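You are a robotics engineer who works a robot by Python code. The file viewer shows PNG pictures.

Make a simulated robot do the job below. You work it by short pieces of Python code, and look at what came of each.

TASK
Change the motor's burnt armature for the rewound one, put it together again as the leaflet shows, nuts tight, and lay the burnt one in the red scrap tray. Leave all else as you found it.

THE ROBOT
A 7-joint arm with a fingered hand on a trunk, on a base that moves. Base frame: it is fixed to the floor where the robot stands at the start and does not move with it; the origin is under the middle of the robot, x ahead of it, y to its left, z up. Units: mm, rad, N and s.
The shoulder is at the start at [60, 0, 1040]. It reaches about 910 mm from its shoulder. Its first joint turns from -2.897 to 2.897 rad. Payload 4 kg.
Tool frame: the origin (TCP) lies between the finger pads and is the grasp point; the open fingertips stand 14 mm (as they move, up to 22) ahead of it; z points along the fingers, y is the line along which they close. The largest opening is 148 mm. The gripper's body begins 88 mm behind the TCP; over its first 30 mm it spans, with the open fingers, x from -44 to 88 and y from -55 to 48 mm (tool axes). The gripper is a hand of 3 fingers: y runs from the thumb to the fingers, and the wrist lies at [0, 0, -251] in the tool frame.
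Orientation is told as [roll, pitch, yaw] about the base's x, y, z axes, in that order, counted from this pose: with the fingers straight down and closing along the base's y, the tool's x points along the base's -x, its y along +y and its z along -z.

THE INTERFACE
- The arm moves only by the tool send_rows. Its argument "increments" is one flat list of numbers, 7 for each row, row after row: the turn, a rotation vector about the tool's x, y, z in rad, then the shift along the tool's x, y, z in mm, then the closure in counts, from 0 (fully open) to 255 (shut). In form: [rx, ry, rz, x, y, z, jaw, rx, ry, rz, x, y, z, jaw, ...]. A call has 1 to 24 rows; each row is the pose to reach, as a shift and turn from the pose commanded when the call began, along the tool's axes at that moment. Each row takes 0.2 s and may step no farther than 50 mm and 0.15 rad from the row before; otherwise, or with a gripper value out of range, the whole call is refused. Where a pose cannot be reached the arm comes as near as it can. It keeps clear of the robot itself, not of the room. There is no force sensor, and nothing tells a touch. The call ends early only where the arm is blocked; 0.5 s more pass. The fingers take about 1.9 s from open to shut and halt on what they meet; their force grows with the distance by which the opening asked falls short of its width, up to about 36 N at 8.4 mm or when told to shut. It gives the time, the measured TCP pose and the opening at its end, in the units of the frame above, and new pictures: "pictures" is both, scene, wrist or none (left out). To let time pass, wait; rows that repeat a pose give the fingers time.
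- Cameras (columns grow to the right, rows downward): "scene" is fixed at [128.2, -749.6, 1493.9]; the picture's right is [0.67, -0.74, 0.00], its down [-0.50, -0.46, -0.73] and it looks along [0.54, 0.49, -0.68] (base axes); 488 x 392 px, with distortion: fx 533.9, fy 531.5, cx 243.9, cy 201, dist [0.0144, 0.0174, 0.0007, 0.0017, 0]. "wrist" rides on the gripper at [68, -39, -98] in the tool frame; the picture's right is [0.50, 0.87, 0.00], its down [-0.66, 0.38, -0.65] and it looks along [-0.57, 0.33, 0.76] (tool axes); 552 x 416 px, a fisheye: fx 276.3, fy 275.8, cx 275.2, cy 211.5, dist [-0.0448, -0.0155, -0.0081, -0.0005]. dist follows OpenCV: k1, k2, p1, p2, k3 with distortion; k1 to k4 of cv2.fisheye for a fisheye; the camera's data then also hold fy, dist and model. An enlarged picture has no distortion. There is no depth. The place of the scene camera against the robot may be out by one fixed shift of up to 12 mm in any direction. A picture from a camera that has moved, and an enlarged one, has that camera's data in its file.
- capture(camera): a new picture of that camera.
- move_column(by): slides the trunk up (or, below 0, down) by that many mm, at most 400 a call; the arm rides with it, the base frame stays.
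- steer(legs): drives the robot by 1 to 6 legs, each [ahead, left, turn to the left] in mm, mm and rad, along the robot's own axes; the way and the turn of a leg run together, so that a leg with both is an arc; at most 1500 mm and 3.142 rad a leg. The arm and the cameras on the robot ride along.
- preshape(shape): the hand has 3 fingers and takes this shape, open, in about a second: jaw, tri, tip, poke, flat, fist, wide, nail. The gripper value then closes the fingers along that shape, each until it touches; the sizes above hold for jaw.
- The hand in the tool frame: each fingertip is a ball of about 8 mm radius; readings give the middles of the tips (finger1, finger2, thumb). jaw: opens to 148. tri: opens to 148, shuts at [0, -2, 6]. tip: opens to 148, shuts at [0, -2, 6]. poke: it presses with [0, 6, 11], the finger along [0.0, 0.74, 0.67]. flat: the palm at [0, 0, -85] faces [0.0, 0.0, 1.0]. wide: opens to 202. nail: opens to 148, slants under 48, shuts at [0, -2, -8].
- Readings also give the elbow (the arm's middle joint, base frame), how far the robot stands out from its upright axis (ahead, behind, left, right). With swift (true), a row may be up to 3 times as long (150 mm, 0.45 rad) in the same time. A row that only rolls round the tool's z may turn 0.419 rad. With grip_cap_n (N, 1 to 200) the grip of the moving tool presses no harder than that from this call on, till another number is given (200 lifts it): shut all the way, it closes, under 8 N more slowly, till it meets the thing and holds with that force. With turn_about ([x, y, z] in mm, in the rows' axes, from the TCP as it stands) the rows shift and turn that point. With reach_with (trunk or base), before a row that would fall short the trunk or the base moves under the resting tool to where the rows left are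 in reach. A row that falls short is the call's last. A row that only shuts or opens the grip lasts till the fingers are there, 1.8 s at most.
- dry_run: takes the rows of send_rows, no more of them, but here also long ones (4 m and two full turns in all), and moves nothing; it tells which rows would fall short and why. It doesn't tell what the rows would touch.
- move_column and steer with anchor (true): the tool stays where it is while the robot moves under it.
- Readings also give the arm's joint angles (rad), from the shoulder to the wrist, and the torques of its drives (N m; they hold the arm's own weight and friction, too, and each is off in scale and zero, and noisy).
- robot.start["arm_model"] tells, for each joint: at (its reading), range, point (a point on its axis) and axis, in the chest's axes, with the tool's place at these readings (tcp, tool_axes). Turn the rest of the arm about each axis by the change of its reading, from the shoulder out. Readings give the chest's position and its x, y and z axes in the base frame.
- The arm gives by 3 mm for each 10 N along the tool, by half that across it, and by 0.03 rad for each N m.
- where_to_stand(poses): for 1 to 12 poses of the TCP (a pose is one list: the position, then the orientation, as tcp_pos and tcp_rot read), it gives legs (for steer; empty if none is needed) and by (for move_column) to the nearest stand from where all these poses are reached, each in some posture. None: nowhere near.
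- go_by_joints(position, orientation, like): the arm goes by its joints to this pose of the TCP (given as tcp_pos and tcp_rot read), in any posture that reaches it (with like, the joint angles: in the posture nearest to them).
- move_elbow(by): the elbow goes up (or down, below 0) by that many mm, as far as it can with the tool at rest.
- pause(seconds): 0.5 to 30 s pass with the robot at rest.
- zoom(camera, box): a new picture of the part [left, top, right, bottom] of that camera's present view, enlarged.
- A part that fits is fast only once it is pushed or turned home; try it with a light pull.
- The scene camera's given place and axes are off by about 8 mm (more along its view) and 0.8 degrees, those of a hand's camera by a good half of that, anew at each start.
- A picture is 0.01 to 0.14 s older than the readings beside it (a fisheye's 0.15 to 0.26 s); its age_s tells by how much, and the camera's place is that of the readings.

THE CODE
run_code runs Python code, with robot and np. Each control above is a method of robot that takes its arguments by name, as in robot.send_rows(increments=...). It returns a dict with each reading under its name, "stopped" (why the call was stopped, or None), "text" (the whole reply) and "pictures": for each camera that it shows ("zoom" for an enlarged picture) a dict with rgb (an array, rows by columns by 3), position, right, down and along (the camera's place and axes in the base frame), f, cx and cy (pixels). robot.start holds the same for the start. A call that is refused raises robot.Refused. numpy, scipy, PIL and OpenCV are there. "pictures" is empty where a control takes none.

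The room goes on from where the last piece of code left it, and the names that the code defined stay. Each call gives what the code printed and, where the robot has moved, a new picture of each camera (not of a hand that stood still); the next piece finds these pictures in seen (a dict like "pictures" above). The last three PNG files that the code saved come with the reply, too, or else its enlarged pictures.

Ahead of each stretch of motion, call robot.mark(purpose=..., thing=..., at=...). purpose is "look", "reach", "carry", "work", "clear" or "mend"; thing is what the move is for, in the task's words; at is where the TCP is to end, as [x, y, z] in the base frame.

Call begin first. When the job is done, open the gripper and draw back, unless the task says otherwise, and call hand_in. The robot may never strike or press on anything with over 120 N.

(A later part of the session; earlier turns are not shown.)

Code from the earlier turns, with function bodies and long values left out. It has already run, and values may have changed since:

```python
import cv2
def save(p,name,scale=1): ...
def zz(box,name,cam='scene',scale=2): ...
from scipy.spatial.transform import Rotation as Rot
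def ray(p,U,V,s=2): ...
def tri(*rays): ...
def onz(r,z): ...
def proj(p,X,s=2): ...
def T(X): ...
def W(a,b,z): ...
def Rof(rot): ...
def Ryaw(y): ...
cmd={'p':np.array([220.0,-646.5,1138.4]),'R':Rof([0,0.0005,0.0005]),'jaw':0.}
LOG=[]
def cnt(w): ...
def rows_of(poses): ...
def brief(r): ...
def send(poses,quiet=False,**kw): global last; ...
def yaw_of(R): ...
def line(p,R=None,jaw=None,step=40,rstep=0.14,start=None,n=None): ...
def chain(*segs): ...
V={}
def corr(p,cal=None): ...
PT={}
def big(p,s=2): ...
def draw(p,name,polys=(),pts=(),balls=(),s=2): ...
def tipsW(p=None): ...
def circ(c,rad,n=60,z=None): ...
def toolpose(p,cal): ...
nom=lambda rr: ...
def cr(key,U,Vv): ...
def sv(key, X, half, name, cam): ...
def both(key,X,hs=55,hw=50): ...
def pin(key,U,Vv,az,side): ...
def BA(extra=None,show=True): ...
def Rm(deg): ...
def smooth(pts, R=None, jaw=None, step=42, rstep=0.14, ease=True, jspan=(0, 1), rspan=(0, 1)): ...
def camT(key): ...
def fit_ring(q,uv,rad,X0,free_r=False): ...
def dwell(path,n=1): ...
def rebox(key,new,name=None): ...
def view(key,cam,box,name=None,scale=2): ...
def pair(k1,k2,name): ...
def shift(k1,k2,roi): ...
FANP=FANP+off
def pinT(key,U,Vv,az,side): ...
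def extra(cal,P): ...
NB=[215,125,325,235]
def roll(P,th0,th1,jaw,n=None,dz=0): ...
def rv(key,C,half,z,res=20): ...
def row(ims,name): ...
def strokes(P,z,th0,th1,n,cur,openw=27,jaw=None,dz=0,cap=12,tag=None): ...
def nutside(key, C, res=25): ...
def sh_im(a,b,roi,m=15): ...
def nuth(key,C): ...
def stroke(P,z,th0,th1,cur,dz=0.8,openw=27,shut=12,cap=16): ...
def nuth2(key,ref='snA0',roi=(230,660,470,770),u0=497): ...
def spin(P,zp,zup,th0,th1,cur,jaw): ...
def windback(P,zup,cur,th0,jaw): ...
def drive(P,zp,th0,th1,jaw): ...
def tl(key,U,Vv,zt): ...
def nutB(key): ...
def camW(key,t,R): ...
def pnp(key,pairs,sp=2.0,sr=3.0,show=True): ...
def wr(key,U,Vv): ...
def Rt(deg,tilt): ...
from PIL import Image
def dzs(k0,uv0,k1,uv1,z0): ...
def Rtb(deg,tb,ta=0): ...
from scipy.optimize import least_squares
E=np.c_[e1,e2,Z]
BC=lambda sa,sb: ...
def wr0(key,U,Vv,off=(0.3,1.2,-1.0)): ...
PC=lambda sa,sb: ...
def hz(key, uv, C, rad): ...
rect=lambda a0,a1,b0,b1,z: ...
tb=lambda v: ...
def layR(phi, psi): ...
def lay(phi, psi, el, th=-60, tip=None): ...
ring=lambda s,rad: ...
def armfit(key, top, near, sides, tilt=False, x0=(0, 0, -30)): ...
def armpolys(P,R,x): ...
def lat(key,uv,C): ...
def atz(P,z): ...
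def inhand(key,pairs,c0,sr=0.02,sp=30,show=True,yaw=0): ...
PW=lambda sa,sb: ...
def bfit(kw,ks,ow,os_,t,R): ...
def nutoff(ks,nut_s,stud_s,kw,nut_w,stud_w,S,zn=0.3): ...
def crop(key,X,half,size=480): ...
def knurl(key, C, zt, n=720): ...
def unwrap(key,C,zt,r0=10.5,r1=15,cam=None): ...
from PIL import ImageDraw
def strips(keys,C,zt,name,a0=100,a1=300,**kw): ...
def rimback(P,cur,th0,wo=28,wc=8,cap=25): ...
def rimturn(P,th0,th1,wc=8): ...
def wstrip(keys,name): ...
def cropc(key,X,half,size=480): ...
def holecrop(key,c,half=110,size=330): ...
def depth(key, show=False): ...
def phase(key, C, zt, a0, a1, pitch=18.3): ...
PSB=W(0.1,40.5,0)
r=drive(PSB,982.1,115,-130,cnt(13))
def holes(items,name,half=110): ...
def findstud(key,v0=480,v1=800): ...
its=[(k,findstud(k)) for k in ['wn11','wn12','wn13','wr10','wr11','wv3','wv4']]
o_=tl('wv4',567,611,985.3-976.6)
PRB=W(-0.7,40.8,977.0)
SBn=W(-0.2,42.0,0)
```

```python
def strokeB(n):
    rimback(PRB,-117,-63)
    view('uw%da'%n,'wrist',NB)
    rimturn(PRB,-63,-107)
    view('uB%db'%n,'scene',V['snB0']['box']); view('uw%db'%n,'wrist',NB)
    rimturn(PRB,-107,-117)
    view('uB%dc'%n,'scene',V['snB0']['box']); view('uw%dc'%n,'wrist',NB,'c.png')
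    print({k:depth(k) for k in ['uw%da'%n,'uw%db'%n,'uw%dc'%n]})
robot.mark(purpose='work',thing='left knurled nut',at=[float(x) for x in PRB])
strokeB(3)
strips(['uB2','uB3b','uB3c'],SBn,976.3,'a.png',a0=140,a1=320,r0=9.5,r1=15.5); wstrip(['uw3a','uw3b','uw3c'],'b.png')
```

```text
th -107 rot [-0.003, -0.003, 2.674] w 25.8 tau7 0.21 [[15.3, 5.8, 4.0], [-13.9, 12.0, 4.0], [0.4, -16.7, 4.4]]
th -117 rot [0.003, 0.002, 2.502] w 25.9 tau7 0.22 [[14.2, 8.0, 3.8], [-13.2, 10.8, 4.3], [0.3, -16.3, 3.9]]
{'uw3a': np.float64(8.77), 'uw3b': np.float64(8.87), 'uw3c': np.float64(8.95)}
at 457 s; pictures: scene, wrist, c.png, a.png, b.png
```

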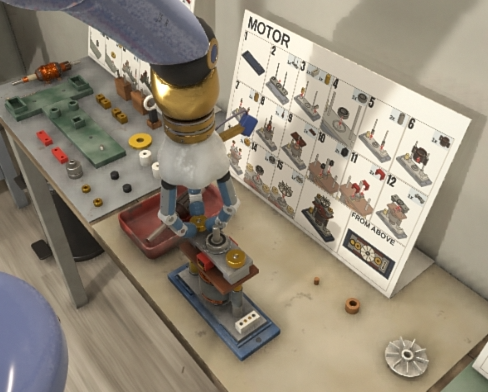

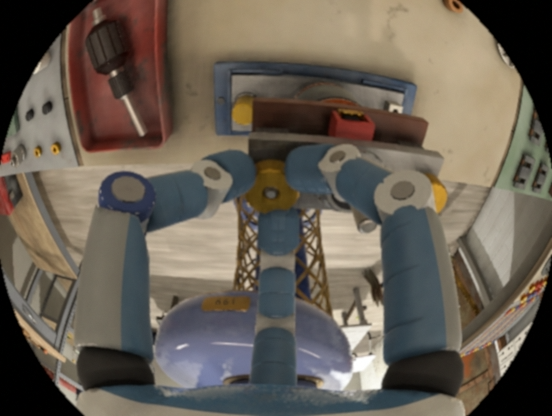

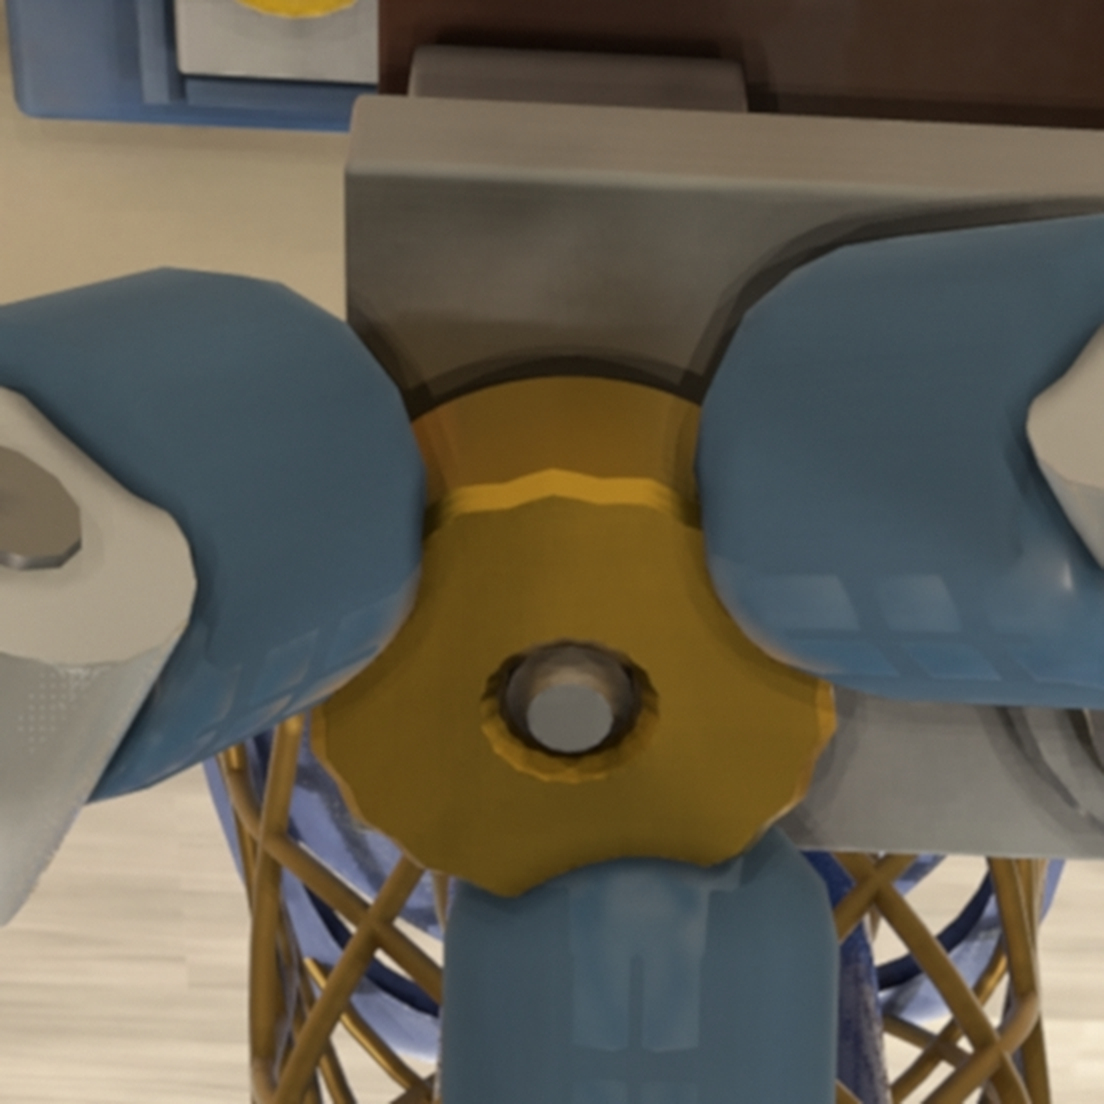

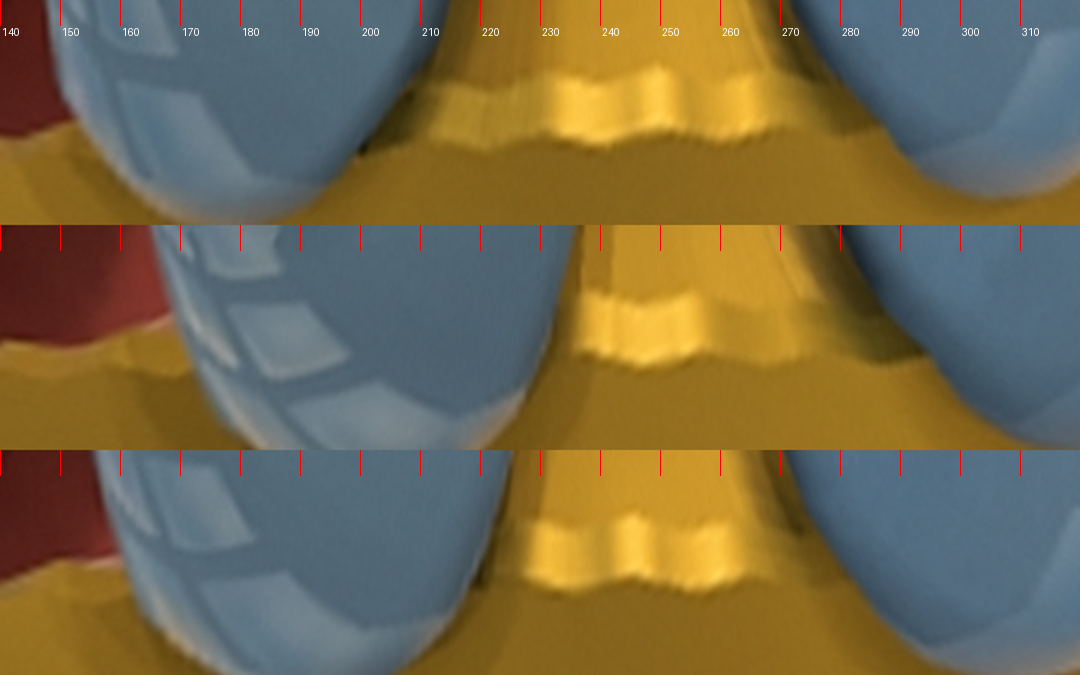

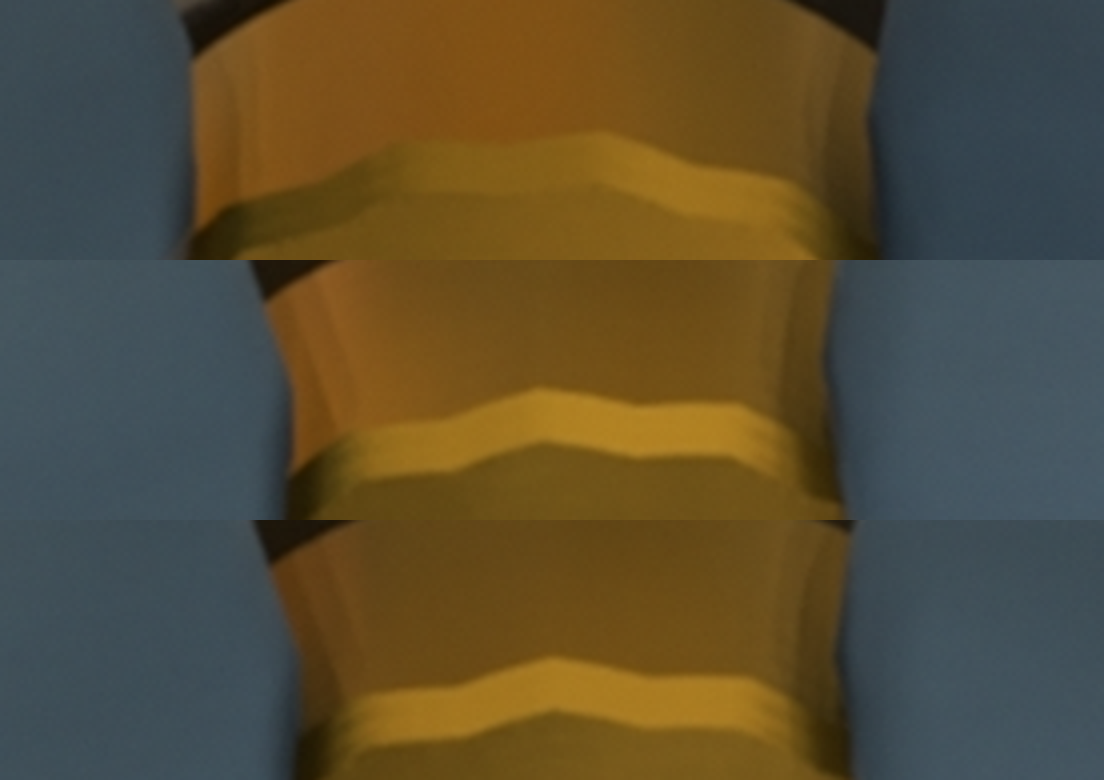

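```python
strokeB(4)
strips(['uB3c','uB4b','uB4c'],SBn,976.3,'a.png',a0=140,a1=320,r0=9.5,r1=15.5); wstrip(['uw4a','uw4b','uw4c'],'b.png')
```

```text
th -107 rot [-0.009, 0.0, 2.671] w 24.8 tau7 0.15 [[13.5, 2.5, 2.8], [-7.8, 13.9, 3.2], [0.6, -10.8, 2.0]]
th -117 rot [-0.001, 0.001, 2.498] w 24.0 tau7 0.18 [[15.0, -0.2, 3.4], [-6.4, 15.2, 2.8], [0.6, -10.8, 2.0]]
{'uw4a': np.float64(8.91), 'uw4b': np.float64(8.82), 'uw4c': np.float64(8.88)}
at 461 s; pictures: scene, wrist, c.png, a.png, b.png
```

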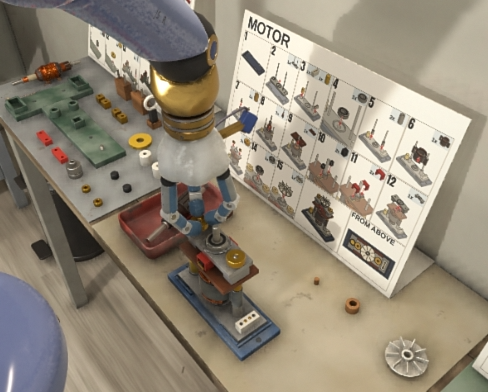

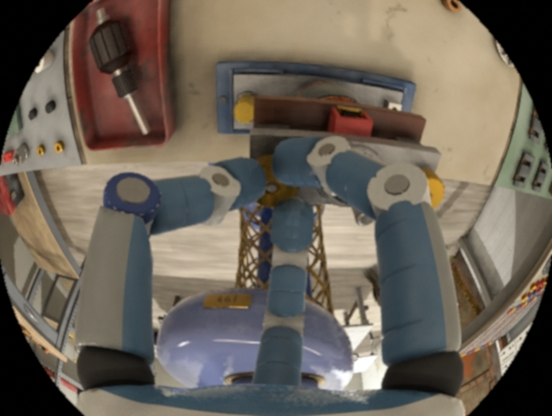

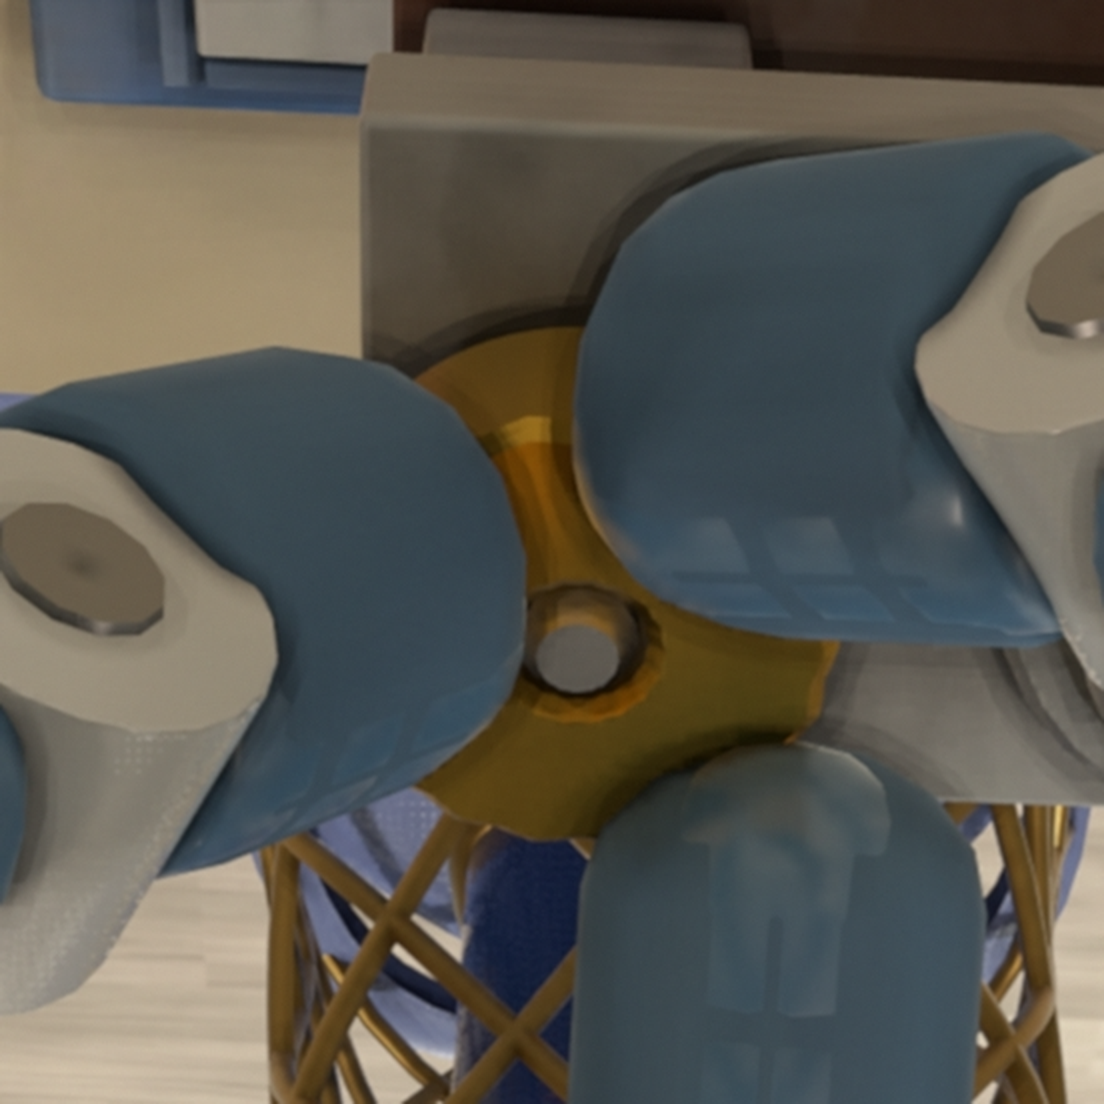

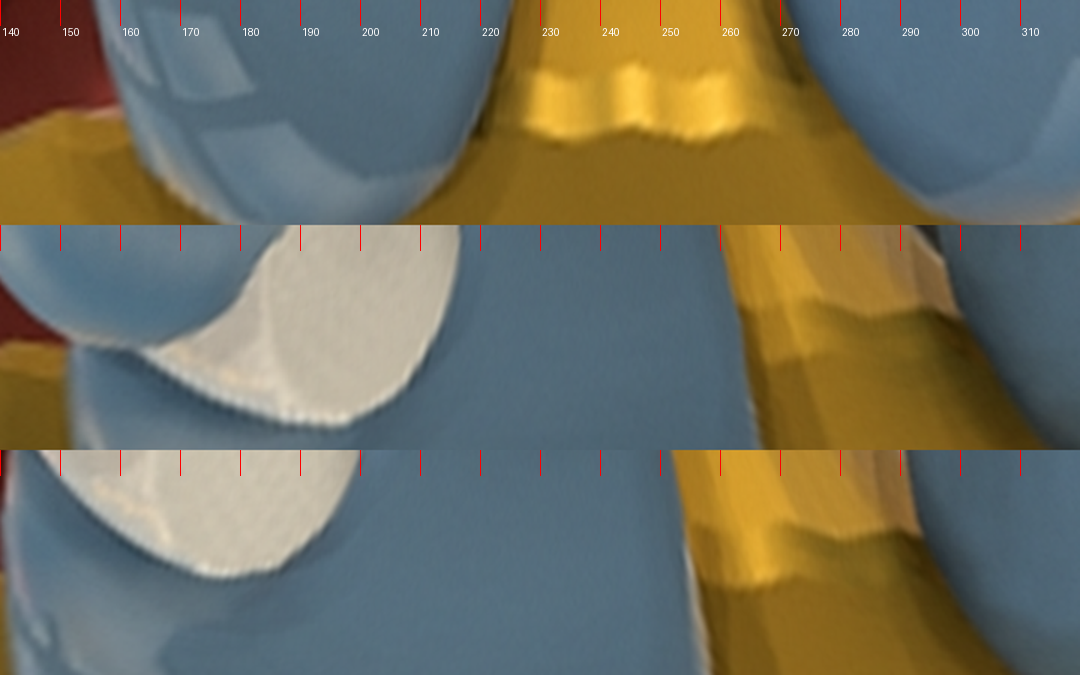

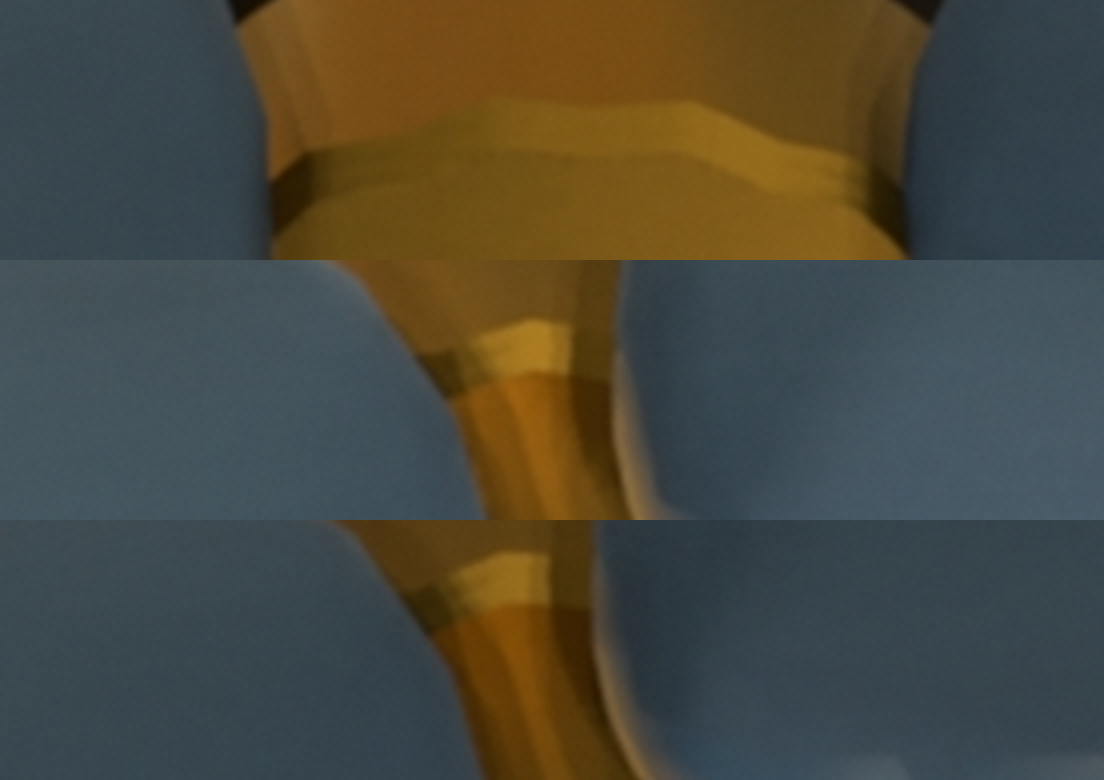

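```python
print(T(FANP), {k:np.round(T(PT[k]),1) for k in PT if k.startswith('fb')})
sv('sf0',W(138,-230,840),42,'a.png','scene')
for L in LOG:
    if L[3]['clock']<=31: 
        th=np.degrees(Rot.from_matrix(L[1]@Rm(0).T).as_rotvec()[2]); print(L[3]['clock'],T(L[0]),round(th),round(L[2]),L[3]['grip_width'],np.round(E.T@(np.array(L[3]['tcp_pos'])-L[0]),1),L[3]['fingertips'])
print([(k,V[k].get('stop'),V[k]['cam']) for k in list(V.keys())[:52]])
```

```text
[ 140.1 -230.7  846.5] {'fb0': array([ 112. , -230.7,  847.1]), 'fb1': array([ 119. , -213.3,  846.9]), 'fb2': array([ 137. , -204.3,  844.7]), 'fb3': array([ 153.8, -208.7,  846.7]), 'fb4': array([ 165. , -223.4,  847.1]), 'fb7': array([ 133.8, -258.3,  846.6]), 'fb8': array([ 118.6, -248.5,  845.4])}
6.8 [ -40.7  -73.8 1075. ] 35 74 101.8 [ 1.   1.7 -2.7] [[50.1, 30.4, 5.9], [-51.4, 29.9, 6.4], [-0.2, -60.4, 6.1]]
8.3 [  10.3    1.  1025. ] 0 110 83.5 [ 0.6 -0.2  0.1] [[43.2, 24.4, 5.5], [-43.2, 25.5, 5.4], [0.1, -50.4, 6.3]]
10.9 [  0.3   0.2 988. ] 0 255 48.6 [-0.   0.2  0.6] [[27.6, 14.3, 6.0], [-27.3, 15.9, 6.5], [-0.3, -31.9, 5.8]]
12.1 [   0.3    0.2 1022. ] 0 255 41.6 [0.6 1.6 0.2] [[24.1, 12.7, 6.2], [-23.9, 12.9, 5.0], [-0.1, -26.1, 5.4]]
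15.0 [ 140.  -231.8  853. ] 60 255 41.2 [-0.2  1.4 -0.7] [[23.9, 11.9, 6.2], [-23.9, 12.9, 5.0], [-0.1, -26.1, 5.4]]
15.7 [ 140.  -231.8  848.5] 60 255 41.2 [-1.2 -0.3 -1.1] [[23.9, 11.9, 6.2], [-23.9, 12.9, 5.0], [-0.1, -26.1, 5.4]]
16.2 [ 140.  -231.8  847. ] 60 255 41.2 [-0.1  1.3  0.2] [[23.9, 11.9, 6.2], [-23.9, 12.9, 5.0], [-0.1, -26.1, 5.4]]
16.7 [ 140.  -231.8  845.2] 60 255 41.2 [0.1 1.2 1.9] [[23.9, 11.9, 6.2], [-23.9, 12.9, 5.0], [-0.1, -26.1, 5.4]]
17.2 [ 140.  -231.8  843.6] 60 255 41.3 [0.2 1.4 3.3] [[24.0, 12.0, 4.9], [-23.9, 12.1, 5.4], [-0.3, -26.1, 5.3]]
18.5 [ 140.  -231.8  847. ] 60 138 68.7 [-0.7  2.  -1. ] [[36.6, 20.7, 5.8], [-36.4, 21.0, 6.2], [0.2, -42.7, 5.3]]
21.6 [  -0.     0.2 1000. ] 0 186 38.0 [ 0.6  1.7 -1. ] [[22.4, 12.9, 5.6], [-23.9, 12.5, 6.8], [0.2, -27.5, 5.5]]
22.8 [  0.5   0.5 977. ] 0 186 39.3 [ 0.3 -0.1 -1.3] [[24.6, 14.7, 6.2], [-23.4, 13.8, 5.3], [0.0, -28.5, 6.2]]
23.3 [  0.5   0.5 975.5] 0 186 39.3 [-0.9 -0.1 -0.7] [[24.6, 14.7, 6.2], [-23.4, 13.8, 5.3], [0.0, -28.5, 6.2]]
24.5 [  0.5   0.5 976.7] 0 255 24.0 [-0.3  0.5  0.6] [[16.8, 9.7, 6.2], [-17.9, 9.5, 6.4], [-0.3, -21.0, 6.4]]
25.8 [  0.5   0.5 988.7] 0 255 17.1 [-0.2 -0.2  0.3] [[9.0, 6.4, 2.8], [-9.1, 5.0, 3.9], [0.1, -13.6, 4.4]]
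27.1 [  0.5   0.5 987. ] 0 233 13.8 [ 0.6 -0.4  1.1] [[9.2, 5.6, 3.0], [-7.6, 4.7, 5.1], [0.4, -12.2, 4.6]]
27.8 [  0.5   0.5 983. ] 0 233 13.8 [0.3 0.2 1. ] [[10.1, 6.5, 4.6], [-7.6, 4.7, 5.1], [-0.1, -12.0, 4.4]]
28.6 [  0.5   0.5 979.5] 0 233 13.4 [-1.4 -0.6  3.3] [[11.3, 7.1, 4.1], [-9.2, 4.5, 4.5], [0.0, -12.0, 4.1]]
[('w1a', 4.4, 'wrist'), ('w1b', 4.4, 'wrist'), ('s1', 4.4, 'scene'), ('w2a', 6.8, 'wrist'), ('w2b', 6.8, 'wrist'), ('s2', 6.8, 'scene'), ('w3a', 8.3, 'wrist'), ('s3', 8.3, 'scene'), ('pm', None, 'scene'), ('pb', None, 'scene'), ('pt', None, 'scene'), ('pr', None, 'scene'), ('pw', 0.0, 'wrist'), ('s3f', 8.3, 'scene'), ('w3f', 8.3, 'wrist'), ('s3g', 8.3, 'scene'), ('s3m', 8.3, 'scene'), ('w3m', 8.3, 'wrist'), ('s4', 10.9, 'scene'), ('w4', 10.9, 'wrist'), ('s5', 12.1, 'scene'), ('w5', 12.1, 'wrist'), ('s5b', 12.1, 'scene'), ('w5n', 12.1, 'wrist'), ('s6', 15.0, 'scene'), ('w6', 15.0, 'wrist'), ('w6r', 15.0, 'wrist'), ('w7r', 15.7, 'wrist'), ('s7', 15.7, 'scene'), ('w8r', 16.2, 'wrist'), ('s8', 16.2, 'scene'), ('s8b', 16.2, 'scene'), ('w8b', 16.2, 'wrist'), ('w9r', 17.2, 'wrist'), ('s9b', 17.2, 'scene'), ('w10', 18.5, 'wrist'), ('s10', 18.5, 'scene'), ('s11', 21.6, 'scene'), ('w11', 21.6, 'wrist'), ('s12', 22.8, 'scene'), ('w12', 22.8, 'wrist'), ('s13', 23.3, 'scene'), ('w13', 23.3, 'wrist'), ('s14', 24.5, 'scene'), ('w14', 24.5, 'wrist'), ('s15', 25.8, 'scene'), ('w15', 25.8, 'wrist'), ('wst', 25.8, 'wrist'), ('s16', 28.6, 'scene'), ('w16', 28.6, 'wrist'), ('s17', 31.4, 'scene'), ('w17', 31.4, 'wrist')]
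at 461 s; pictures: a.png
```

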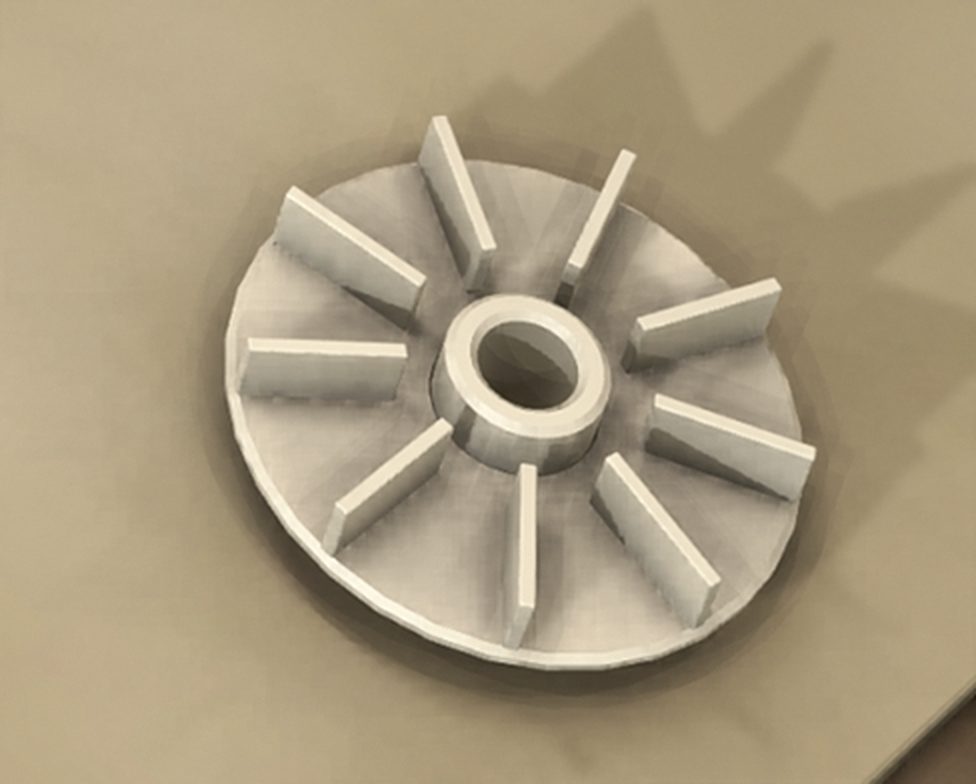

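```python
o=Image.new('RGB',(1560,1040))
for i,k in enumerate(['w3f','w4','w5','w8b','w6r','w10']):
    im=big(V[k]); im.thumbnail((520,520)); o.paste(im,((i%3)*520,(i//3)*520))
o.save('a.png')
o=Image.new('RGB',(1560,840))
for i,k in enumerate(['s3f','s3g','s4','s5','s5b','s8b']):
    im=big(V[k]); im.thumbnail((520,520)); o.paste(im,((i%3)*520,(i//3)*420))
o.save('b.png')
big(V['pt']).save('c.png')
```

```text
at 461 s; pictures: a.png, b.png, c.png
```

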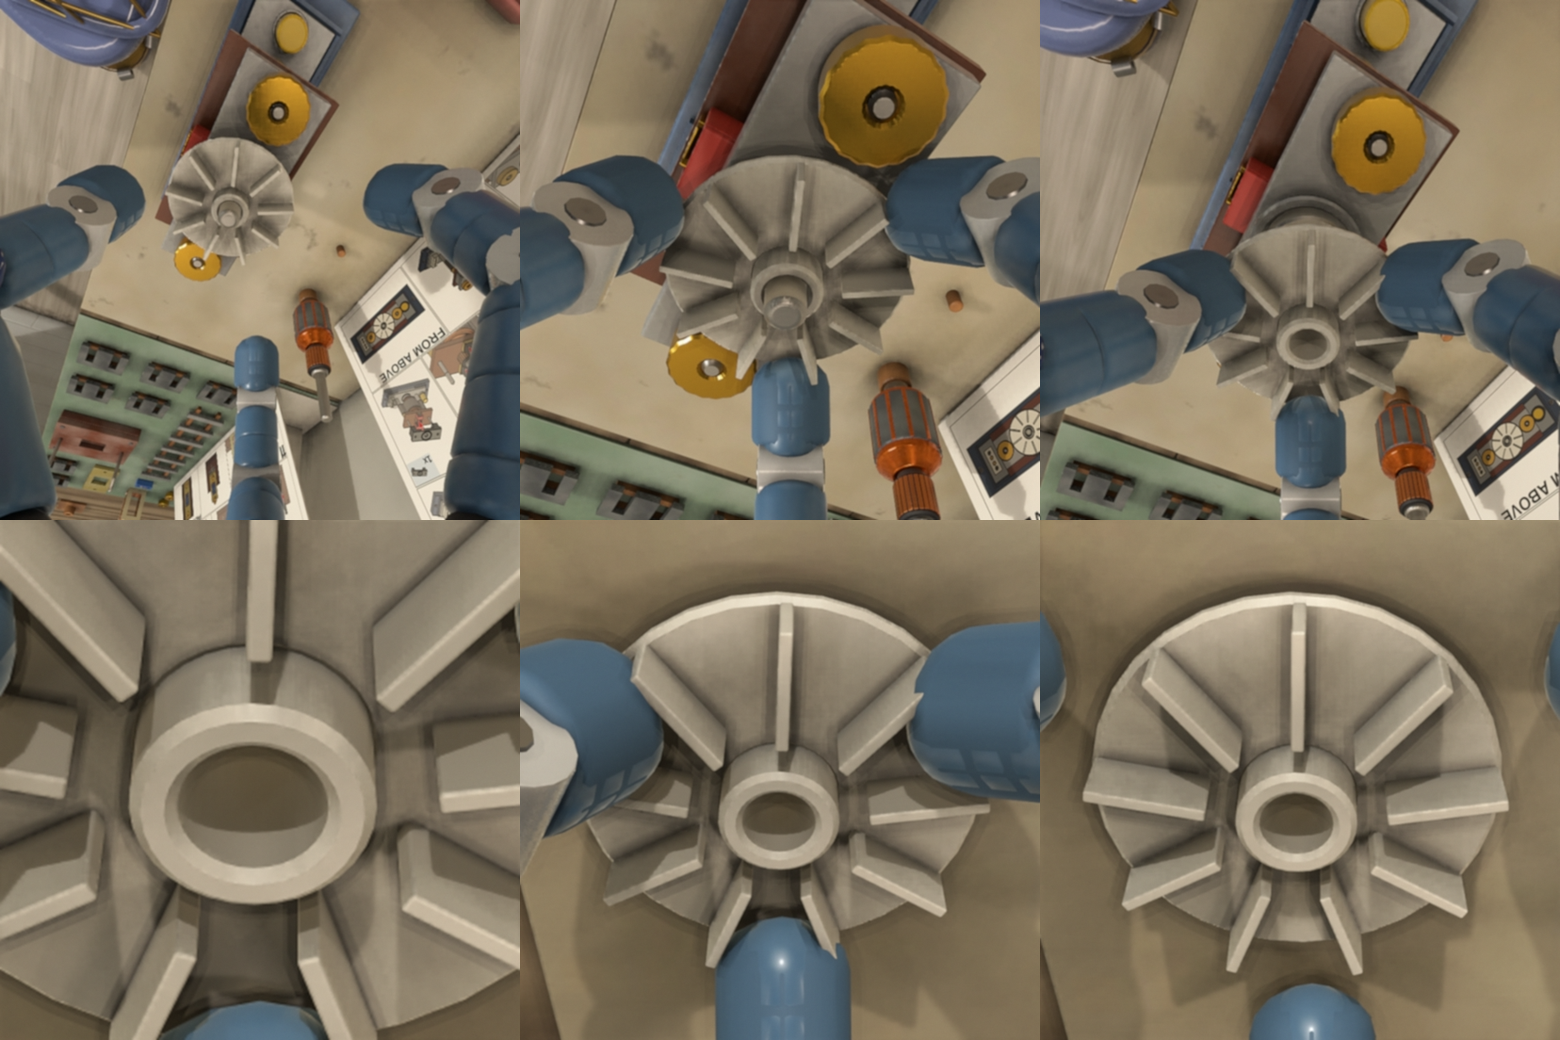

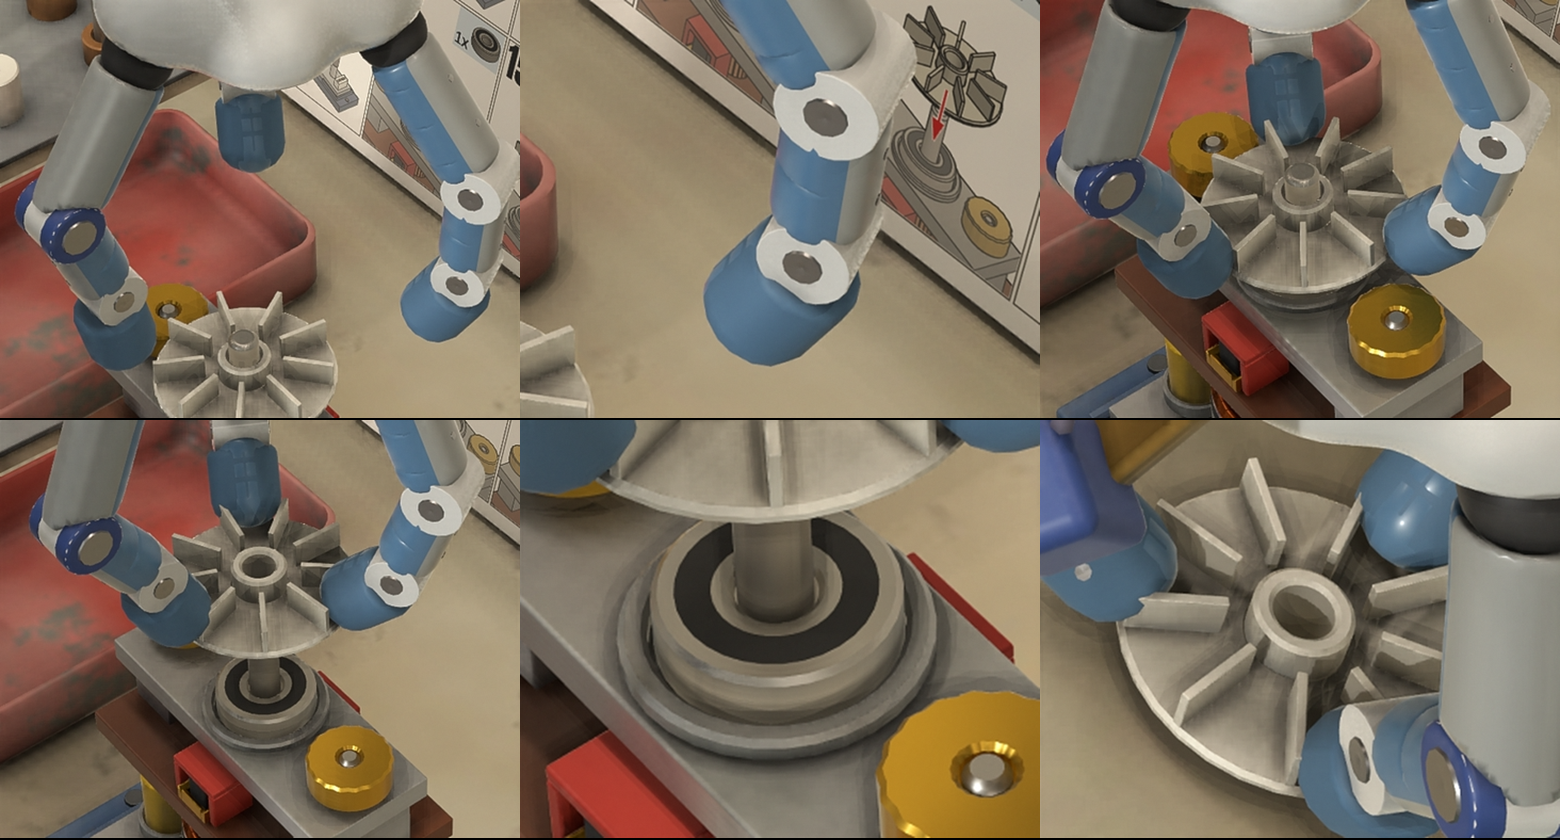

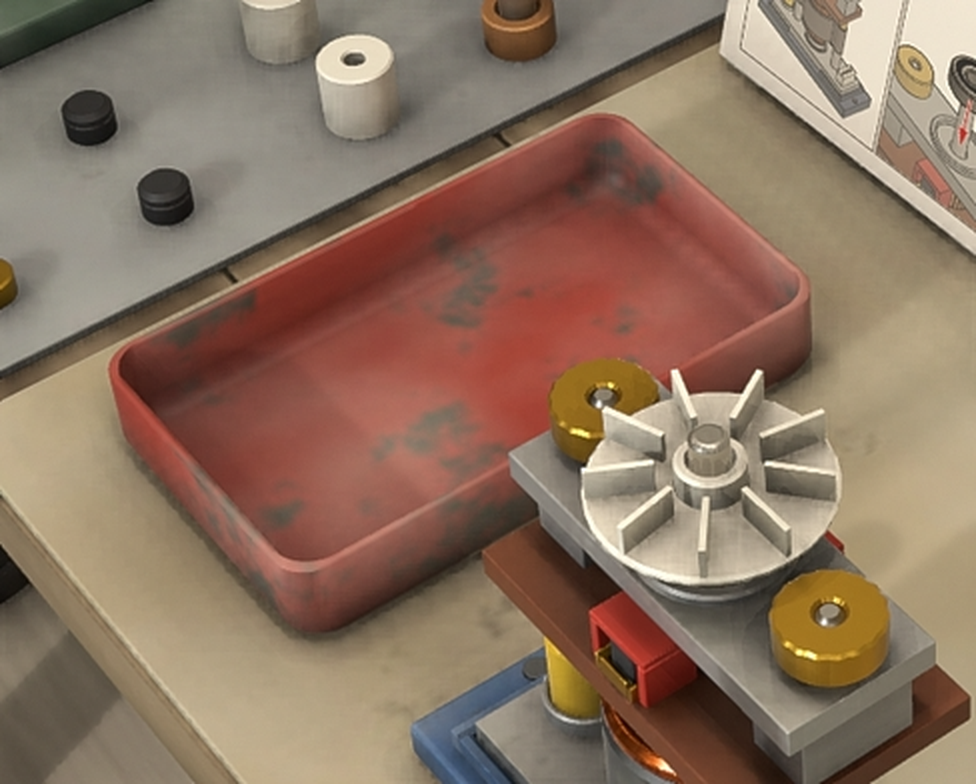

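```python
tips=[(439,119),(629,153),(777,283),(813,453),(715,584),(525,604),(340,509),(249,344),(292,191)]
Pf=np.array([T(onz(cr('sf0',*t),846.6)) for t in tips]); C=Pf.mean(0); print('centre',C,'hub',T(onz(cr('sf0',526,362),846.6)))
ang=np.degrees(np.arctan2(Pf[:,1]-C[1],Pf[:,0]-C[0])); print(np.round(ang,1),np.round(np.hypot(*(Pf[:,:2]-C[:2]).T),1))
ph=np.degrees(np.angle(np.exp(1j*np.radians(ang*9)).mean()))/9; print('blade phase',ph,'-> theta',[round(ph+20-60+40*k,1) for k in range(-1,4)])
# the bearing, against its picture before the job
print(V['s5b']['box'])
```

```text
centre [ 139.5 -231.7  846.6] hub [ 138.7 -231.8  846.6]
[  58.3   18.3  -21.4  -61.5 -102.  -142.   178.3  138.3   97.9] [27.1 27.3 27.4 27.2 27.4 27.3 27.4 27.3 27.1]
blade phase 18.222274848067016 -> theta [np.float64(-61.8), np.float64(-21.8), np.float64(18.2), np.float64(58.2), np.float64(98.2)]
Traceback (most recent call last):
  File "code196", line 7, in <module>
    print(V['s5b']['box'])
          ~~~~~~~~^^^^^^^
KeyError: 'box'
at 461 s; pictures: none, as the robot has not moved
```

```python
robot.mark(purpose='clear',thing='left knurled nut',at=[float(x) for x in atz(PRB,1000)])
send([(atz(PRB,984),Rm(-112),cnt(26))],quiet=True)
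RF=Rm(-21.8); HF=W(139.3,-233.0,872)
robot.mark(purpose='reach',thing='fan',at=[float(x) for x in atz(HF,848.3)])
path=smooth([atz(PRB,1024),W(60,-78,1020),atz(HF,925),HF],RF,cnt(70),step=40,rspan=(0.1,0.65),jspan=(0.25,0.7))
send(dwell(path))
sv('wf1',W(139,-232,842),45,'a.png','wrist'); sv('sf1',W(139,-232,850),55,'b.png','scene'); sv('sm_1',W(0,0,968),55,'c.png','scene')
```

```text
t 467.5 stop None tcp [549.2, -646.9, 870.9] rot [0.002, -0.002, -2.12] w 69.8 
 tips [[36.7, 21.4, 6.0], [-36.6, 21.0, 6.8], [-0.5, -43.6, 6.5]] 
 q [-1.981, -1.265, -2.089, 1.272, -1.098, 1.197, 0.49] tau [-0.84, 25.33, 4.22, -2.47, -0.1, 0.01, 0.07] elbow [243.4, -597.9, 1222.0] 
 cmd [ 550.4 -647.5  872. ] err [-1.2  0.6 -1.1]
at 467 s; pictures: scene, wrist, a.png, b.png, c.png
```

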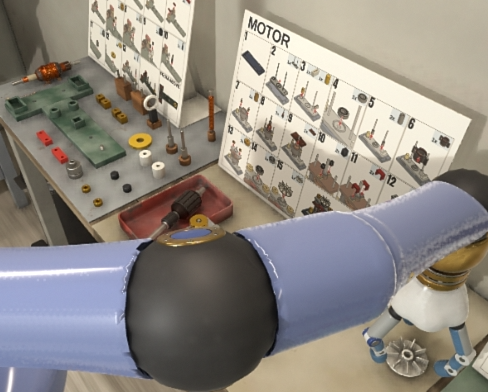

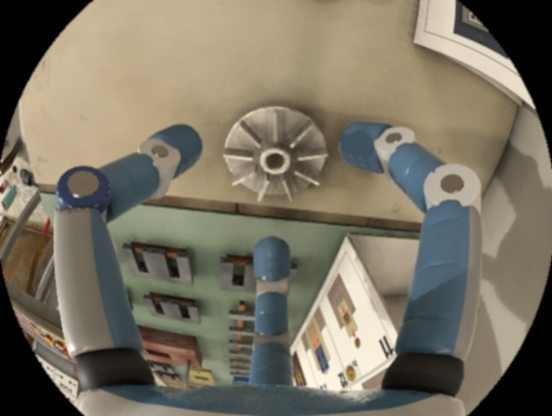

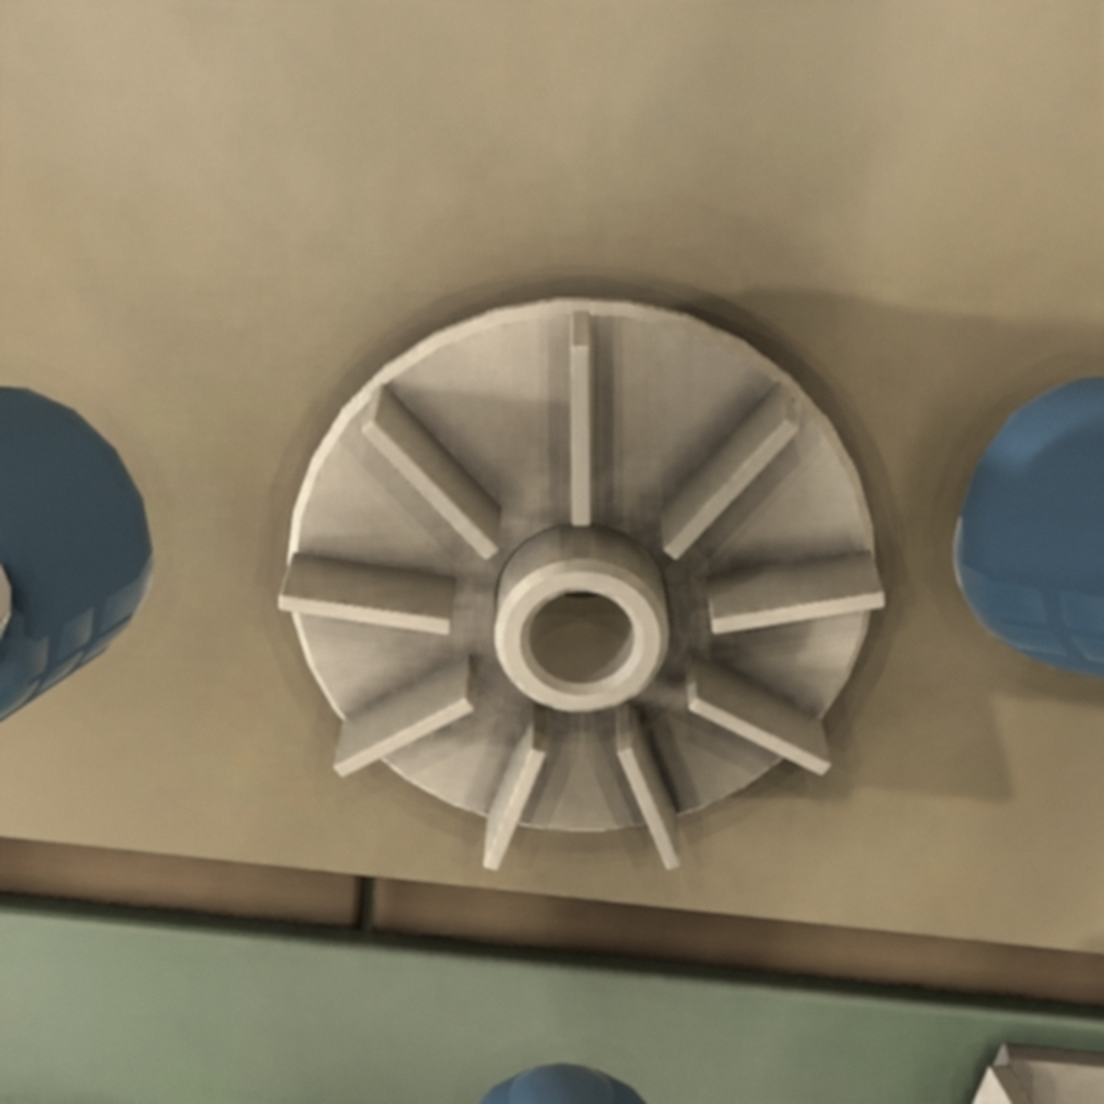

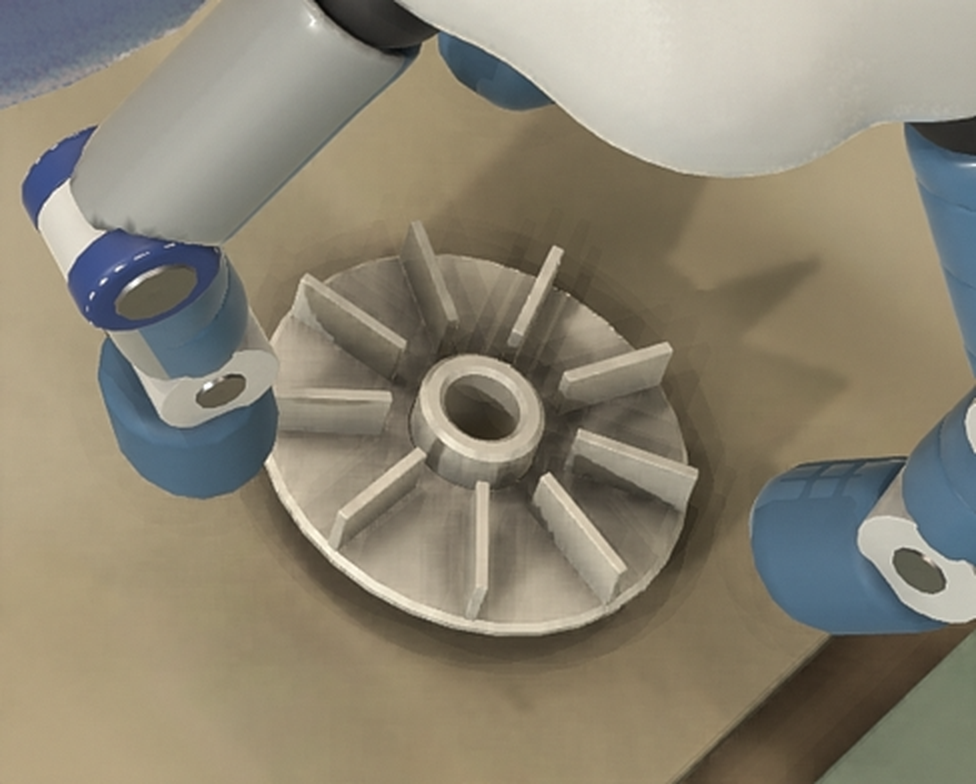

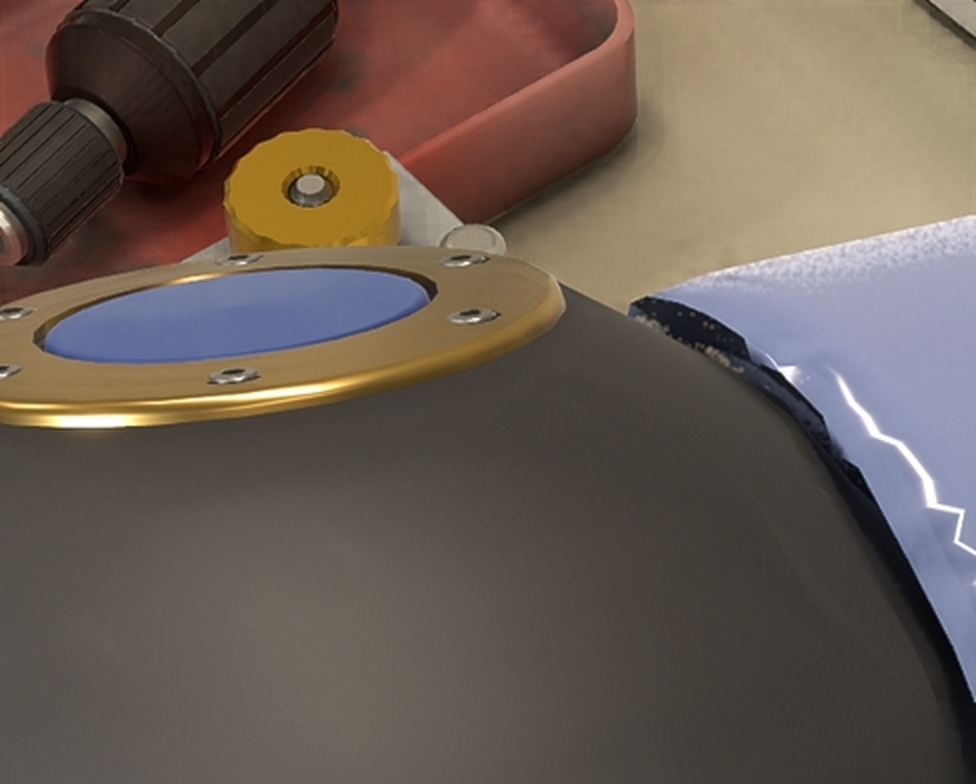

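```python
def fanfit(key,tips,z0,rad=27.3):
    q=camT(key); rays=[ray(q,*t) for t in tips]
    def f(x):
        n=np.array([x[3],x[4],1.0]); C=x[:3]; out=[]
        for o,d in rays:
            P=o+d*((C-o)@n)/(d@n); out.append(np.linalg.norm(P-C)-rad)
        return np.r_[np.array(out)/0.15,x[3:]/0.01]
    s=least_squares(f,[0,0,z0,0,0]); return s.x,np.round(s.fun*0.15,2)
x,res=fanfit('wf1',[(581,347),(795,425),(884,601),(827,769),(673,867),(491,868),(338,771),(280,603),(367,429)],24.3); print(x,res)
print('hub',tl('wf1',581,640,x[2]+0.3), 'fixed z', np.mean([tl('wf1',*t,24.3) for t in [(581,347),(795,425),(884,601),(827,769),(673,867),(491,868),(338,771),(280,603),(367,429)]],0))
```

```text
[ 1.5  2.2 24.6 -0.  -0. ] [ 0.1 -0.   0.   0.  -0.1  0.  -0.   0.  -0.1 -0.  -0.1]
hub [ 2.   1.8 24.9] fixed z [ 1.6  2.1 24.3]
at 467 s; pictures: none, as the robot has not moved
```

```python
d=cmd['R']@np.array([1.25,2.25,0]); PGF=atz(cmd['p']+d,848.3); print(T(PGF))
robot.mark(purpose='reach',thing='fan',at=[float(x) for x in PGF])
send([(atz(PGF,860),RF,cnt(66)),(atz(PGF,851),RF,cnt(63)),(PGF,RF,cnt(63)),(PGF,RF,255),(PGF,RF,255)],grip_cap_n=8)
view('wf2','wrist',[185,100,365,280],'a.png'); sv('sf2',W(139,-232,850),55,'b.png','scene')
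```

```text
[ 141.9 -232.7  848.3]
t 469.9 stop None tcp [553.7, -648.3, 846.5] rot [0.002, -0.002, -2.12] w 36.2 
 tips [[24.7, 12.8, 6.0], [-24.3, 14.2, 5.6], [0.1, -25.2, 5.4]] 
 q [-2.004, -1.309, -2.11, 1.241, -1.117, 1.175, 0.489] tau [0.05, 24.38, 3.81, -2.06, -0.08, 0.07, 0.05] elbow [251.1, -596.7, 1209.3] 
 cmd [ 552.9 -647.6  848.3] err [ 0.8 -0.7 -1.8]
at 470 s; pictures: scene, wrist, a.png, b.png
```

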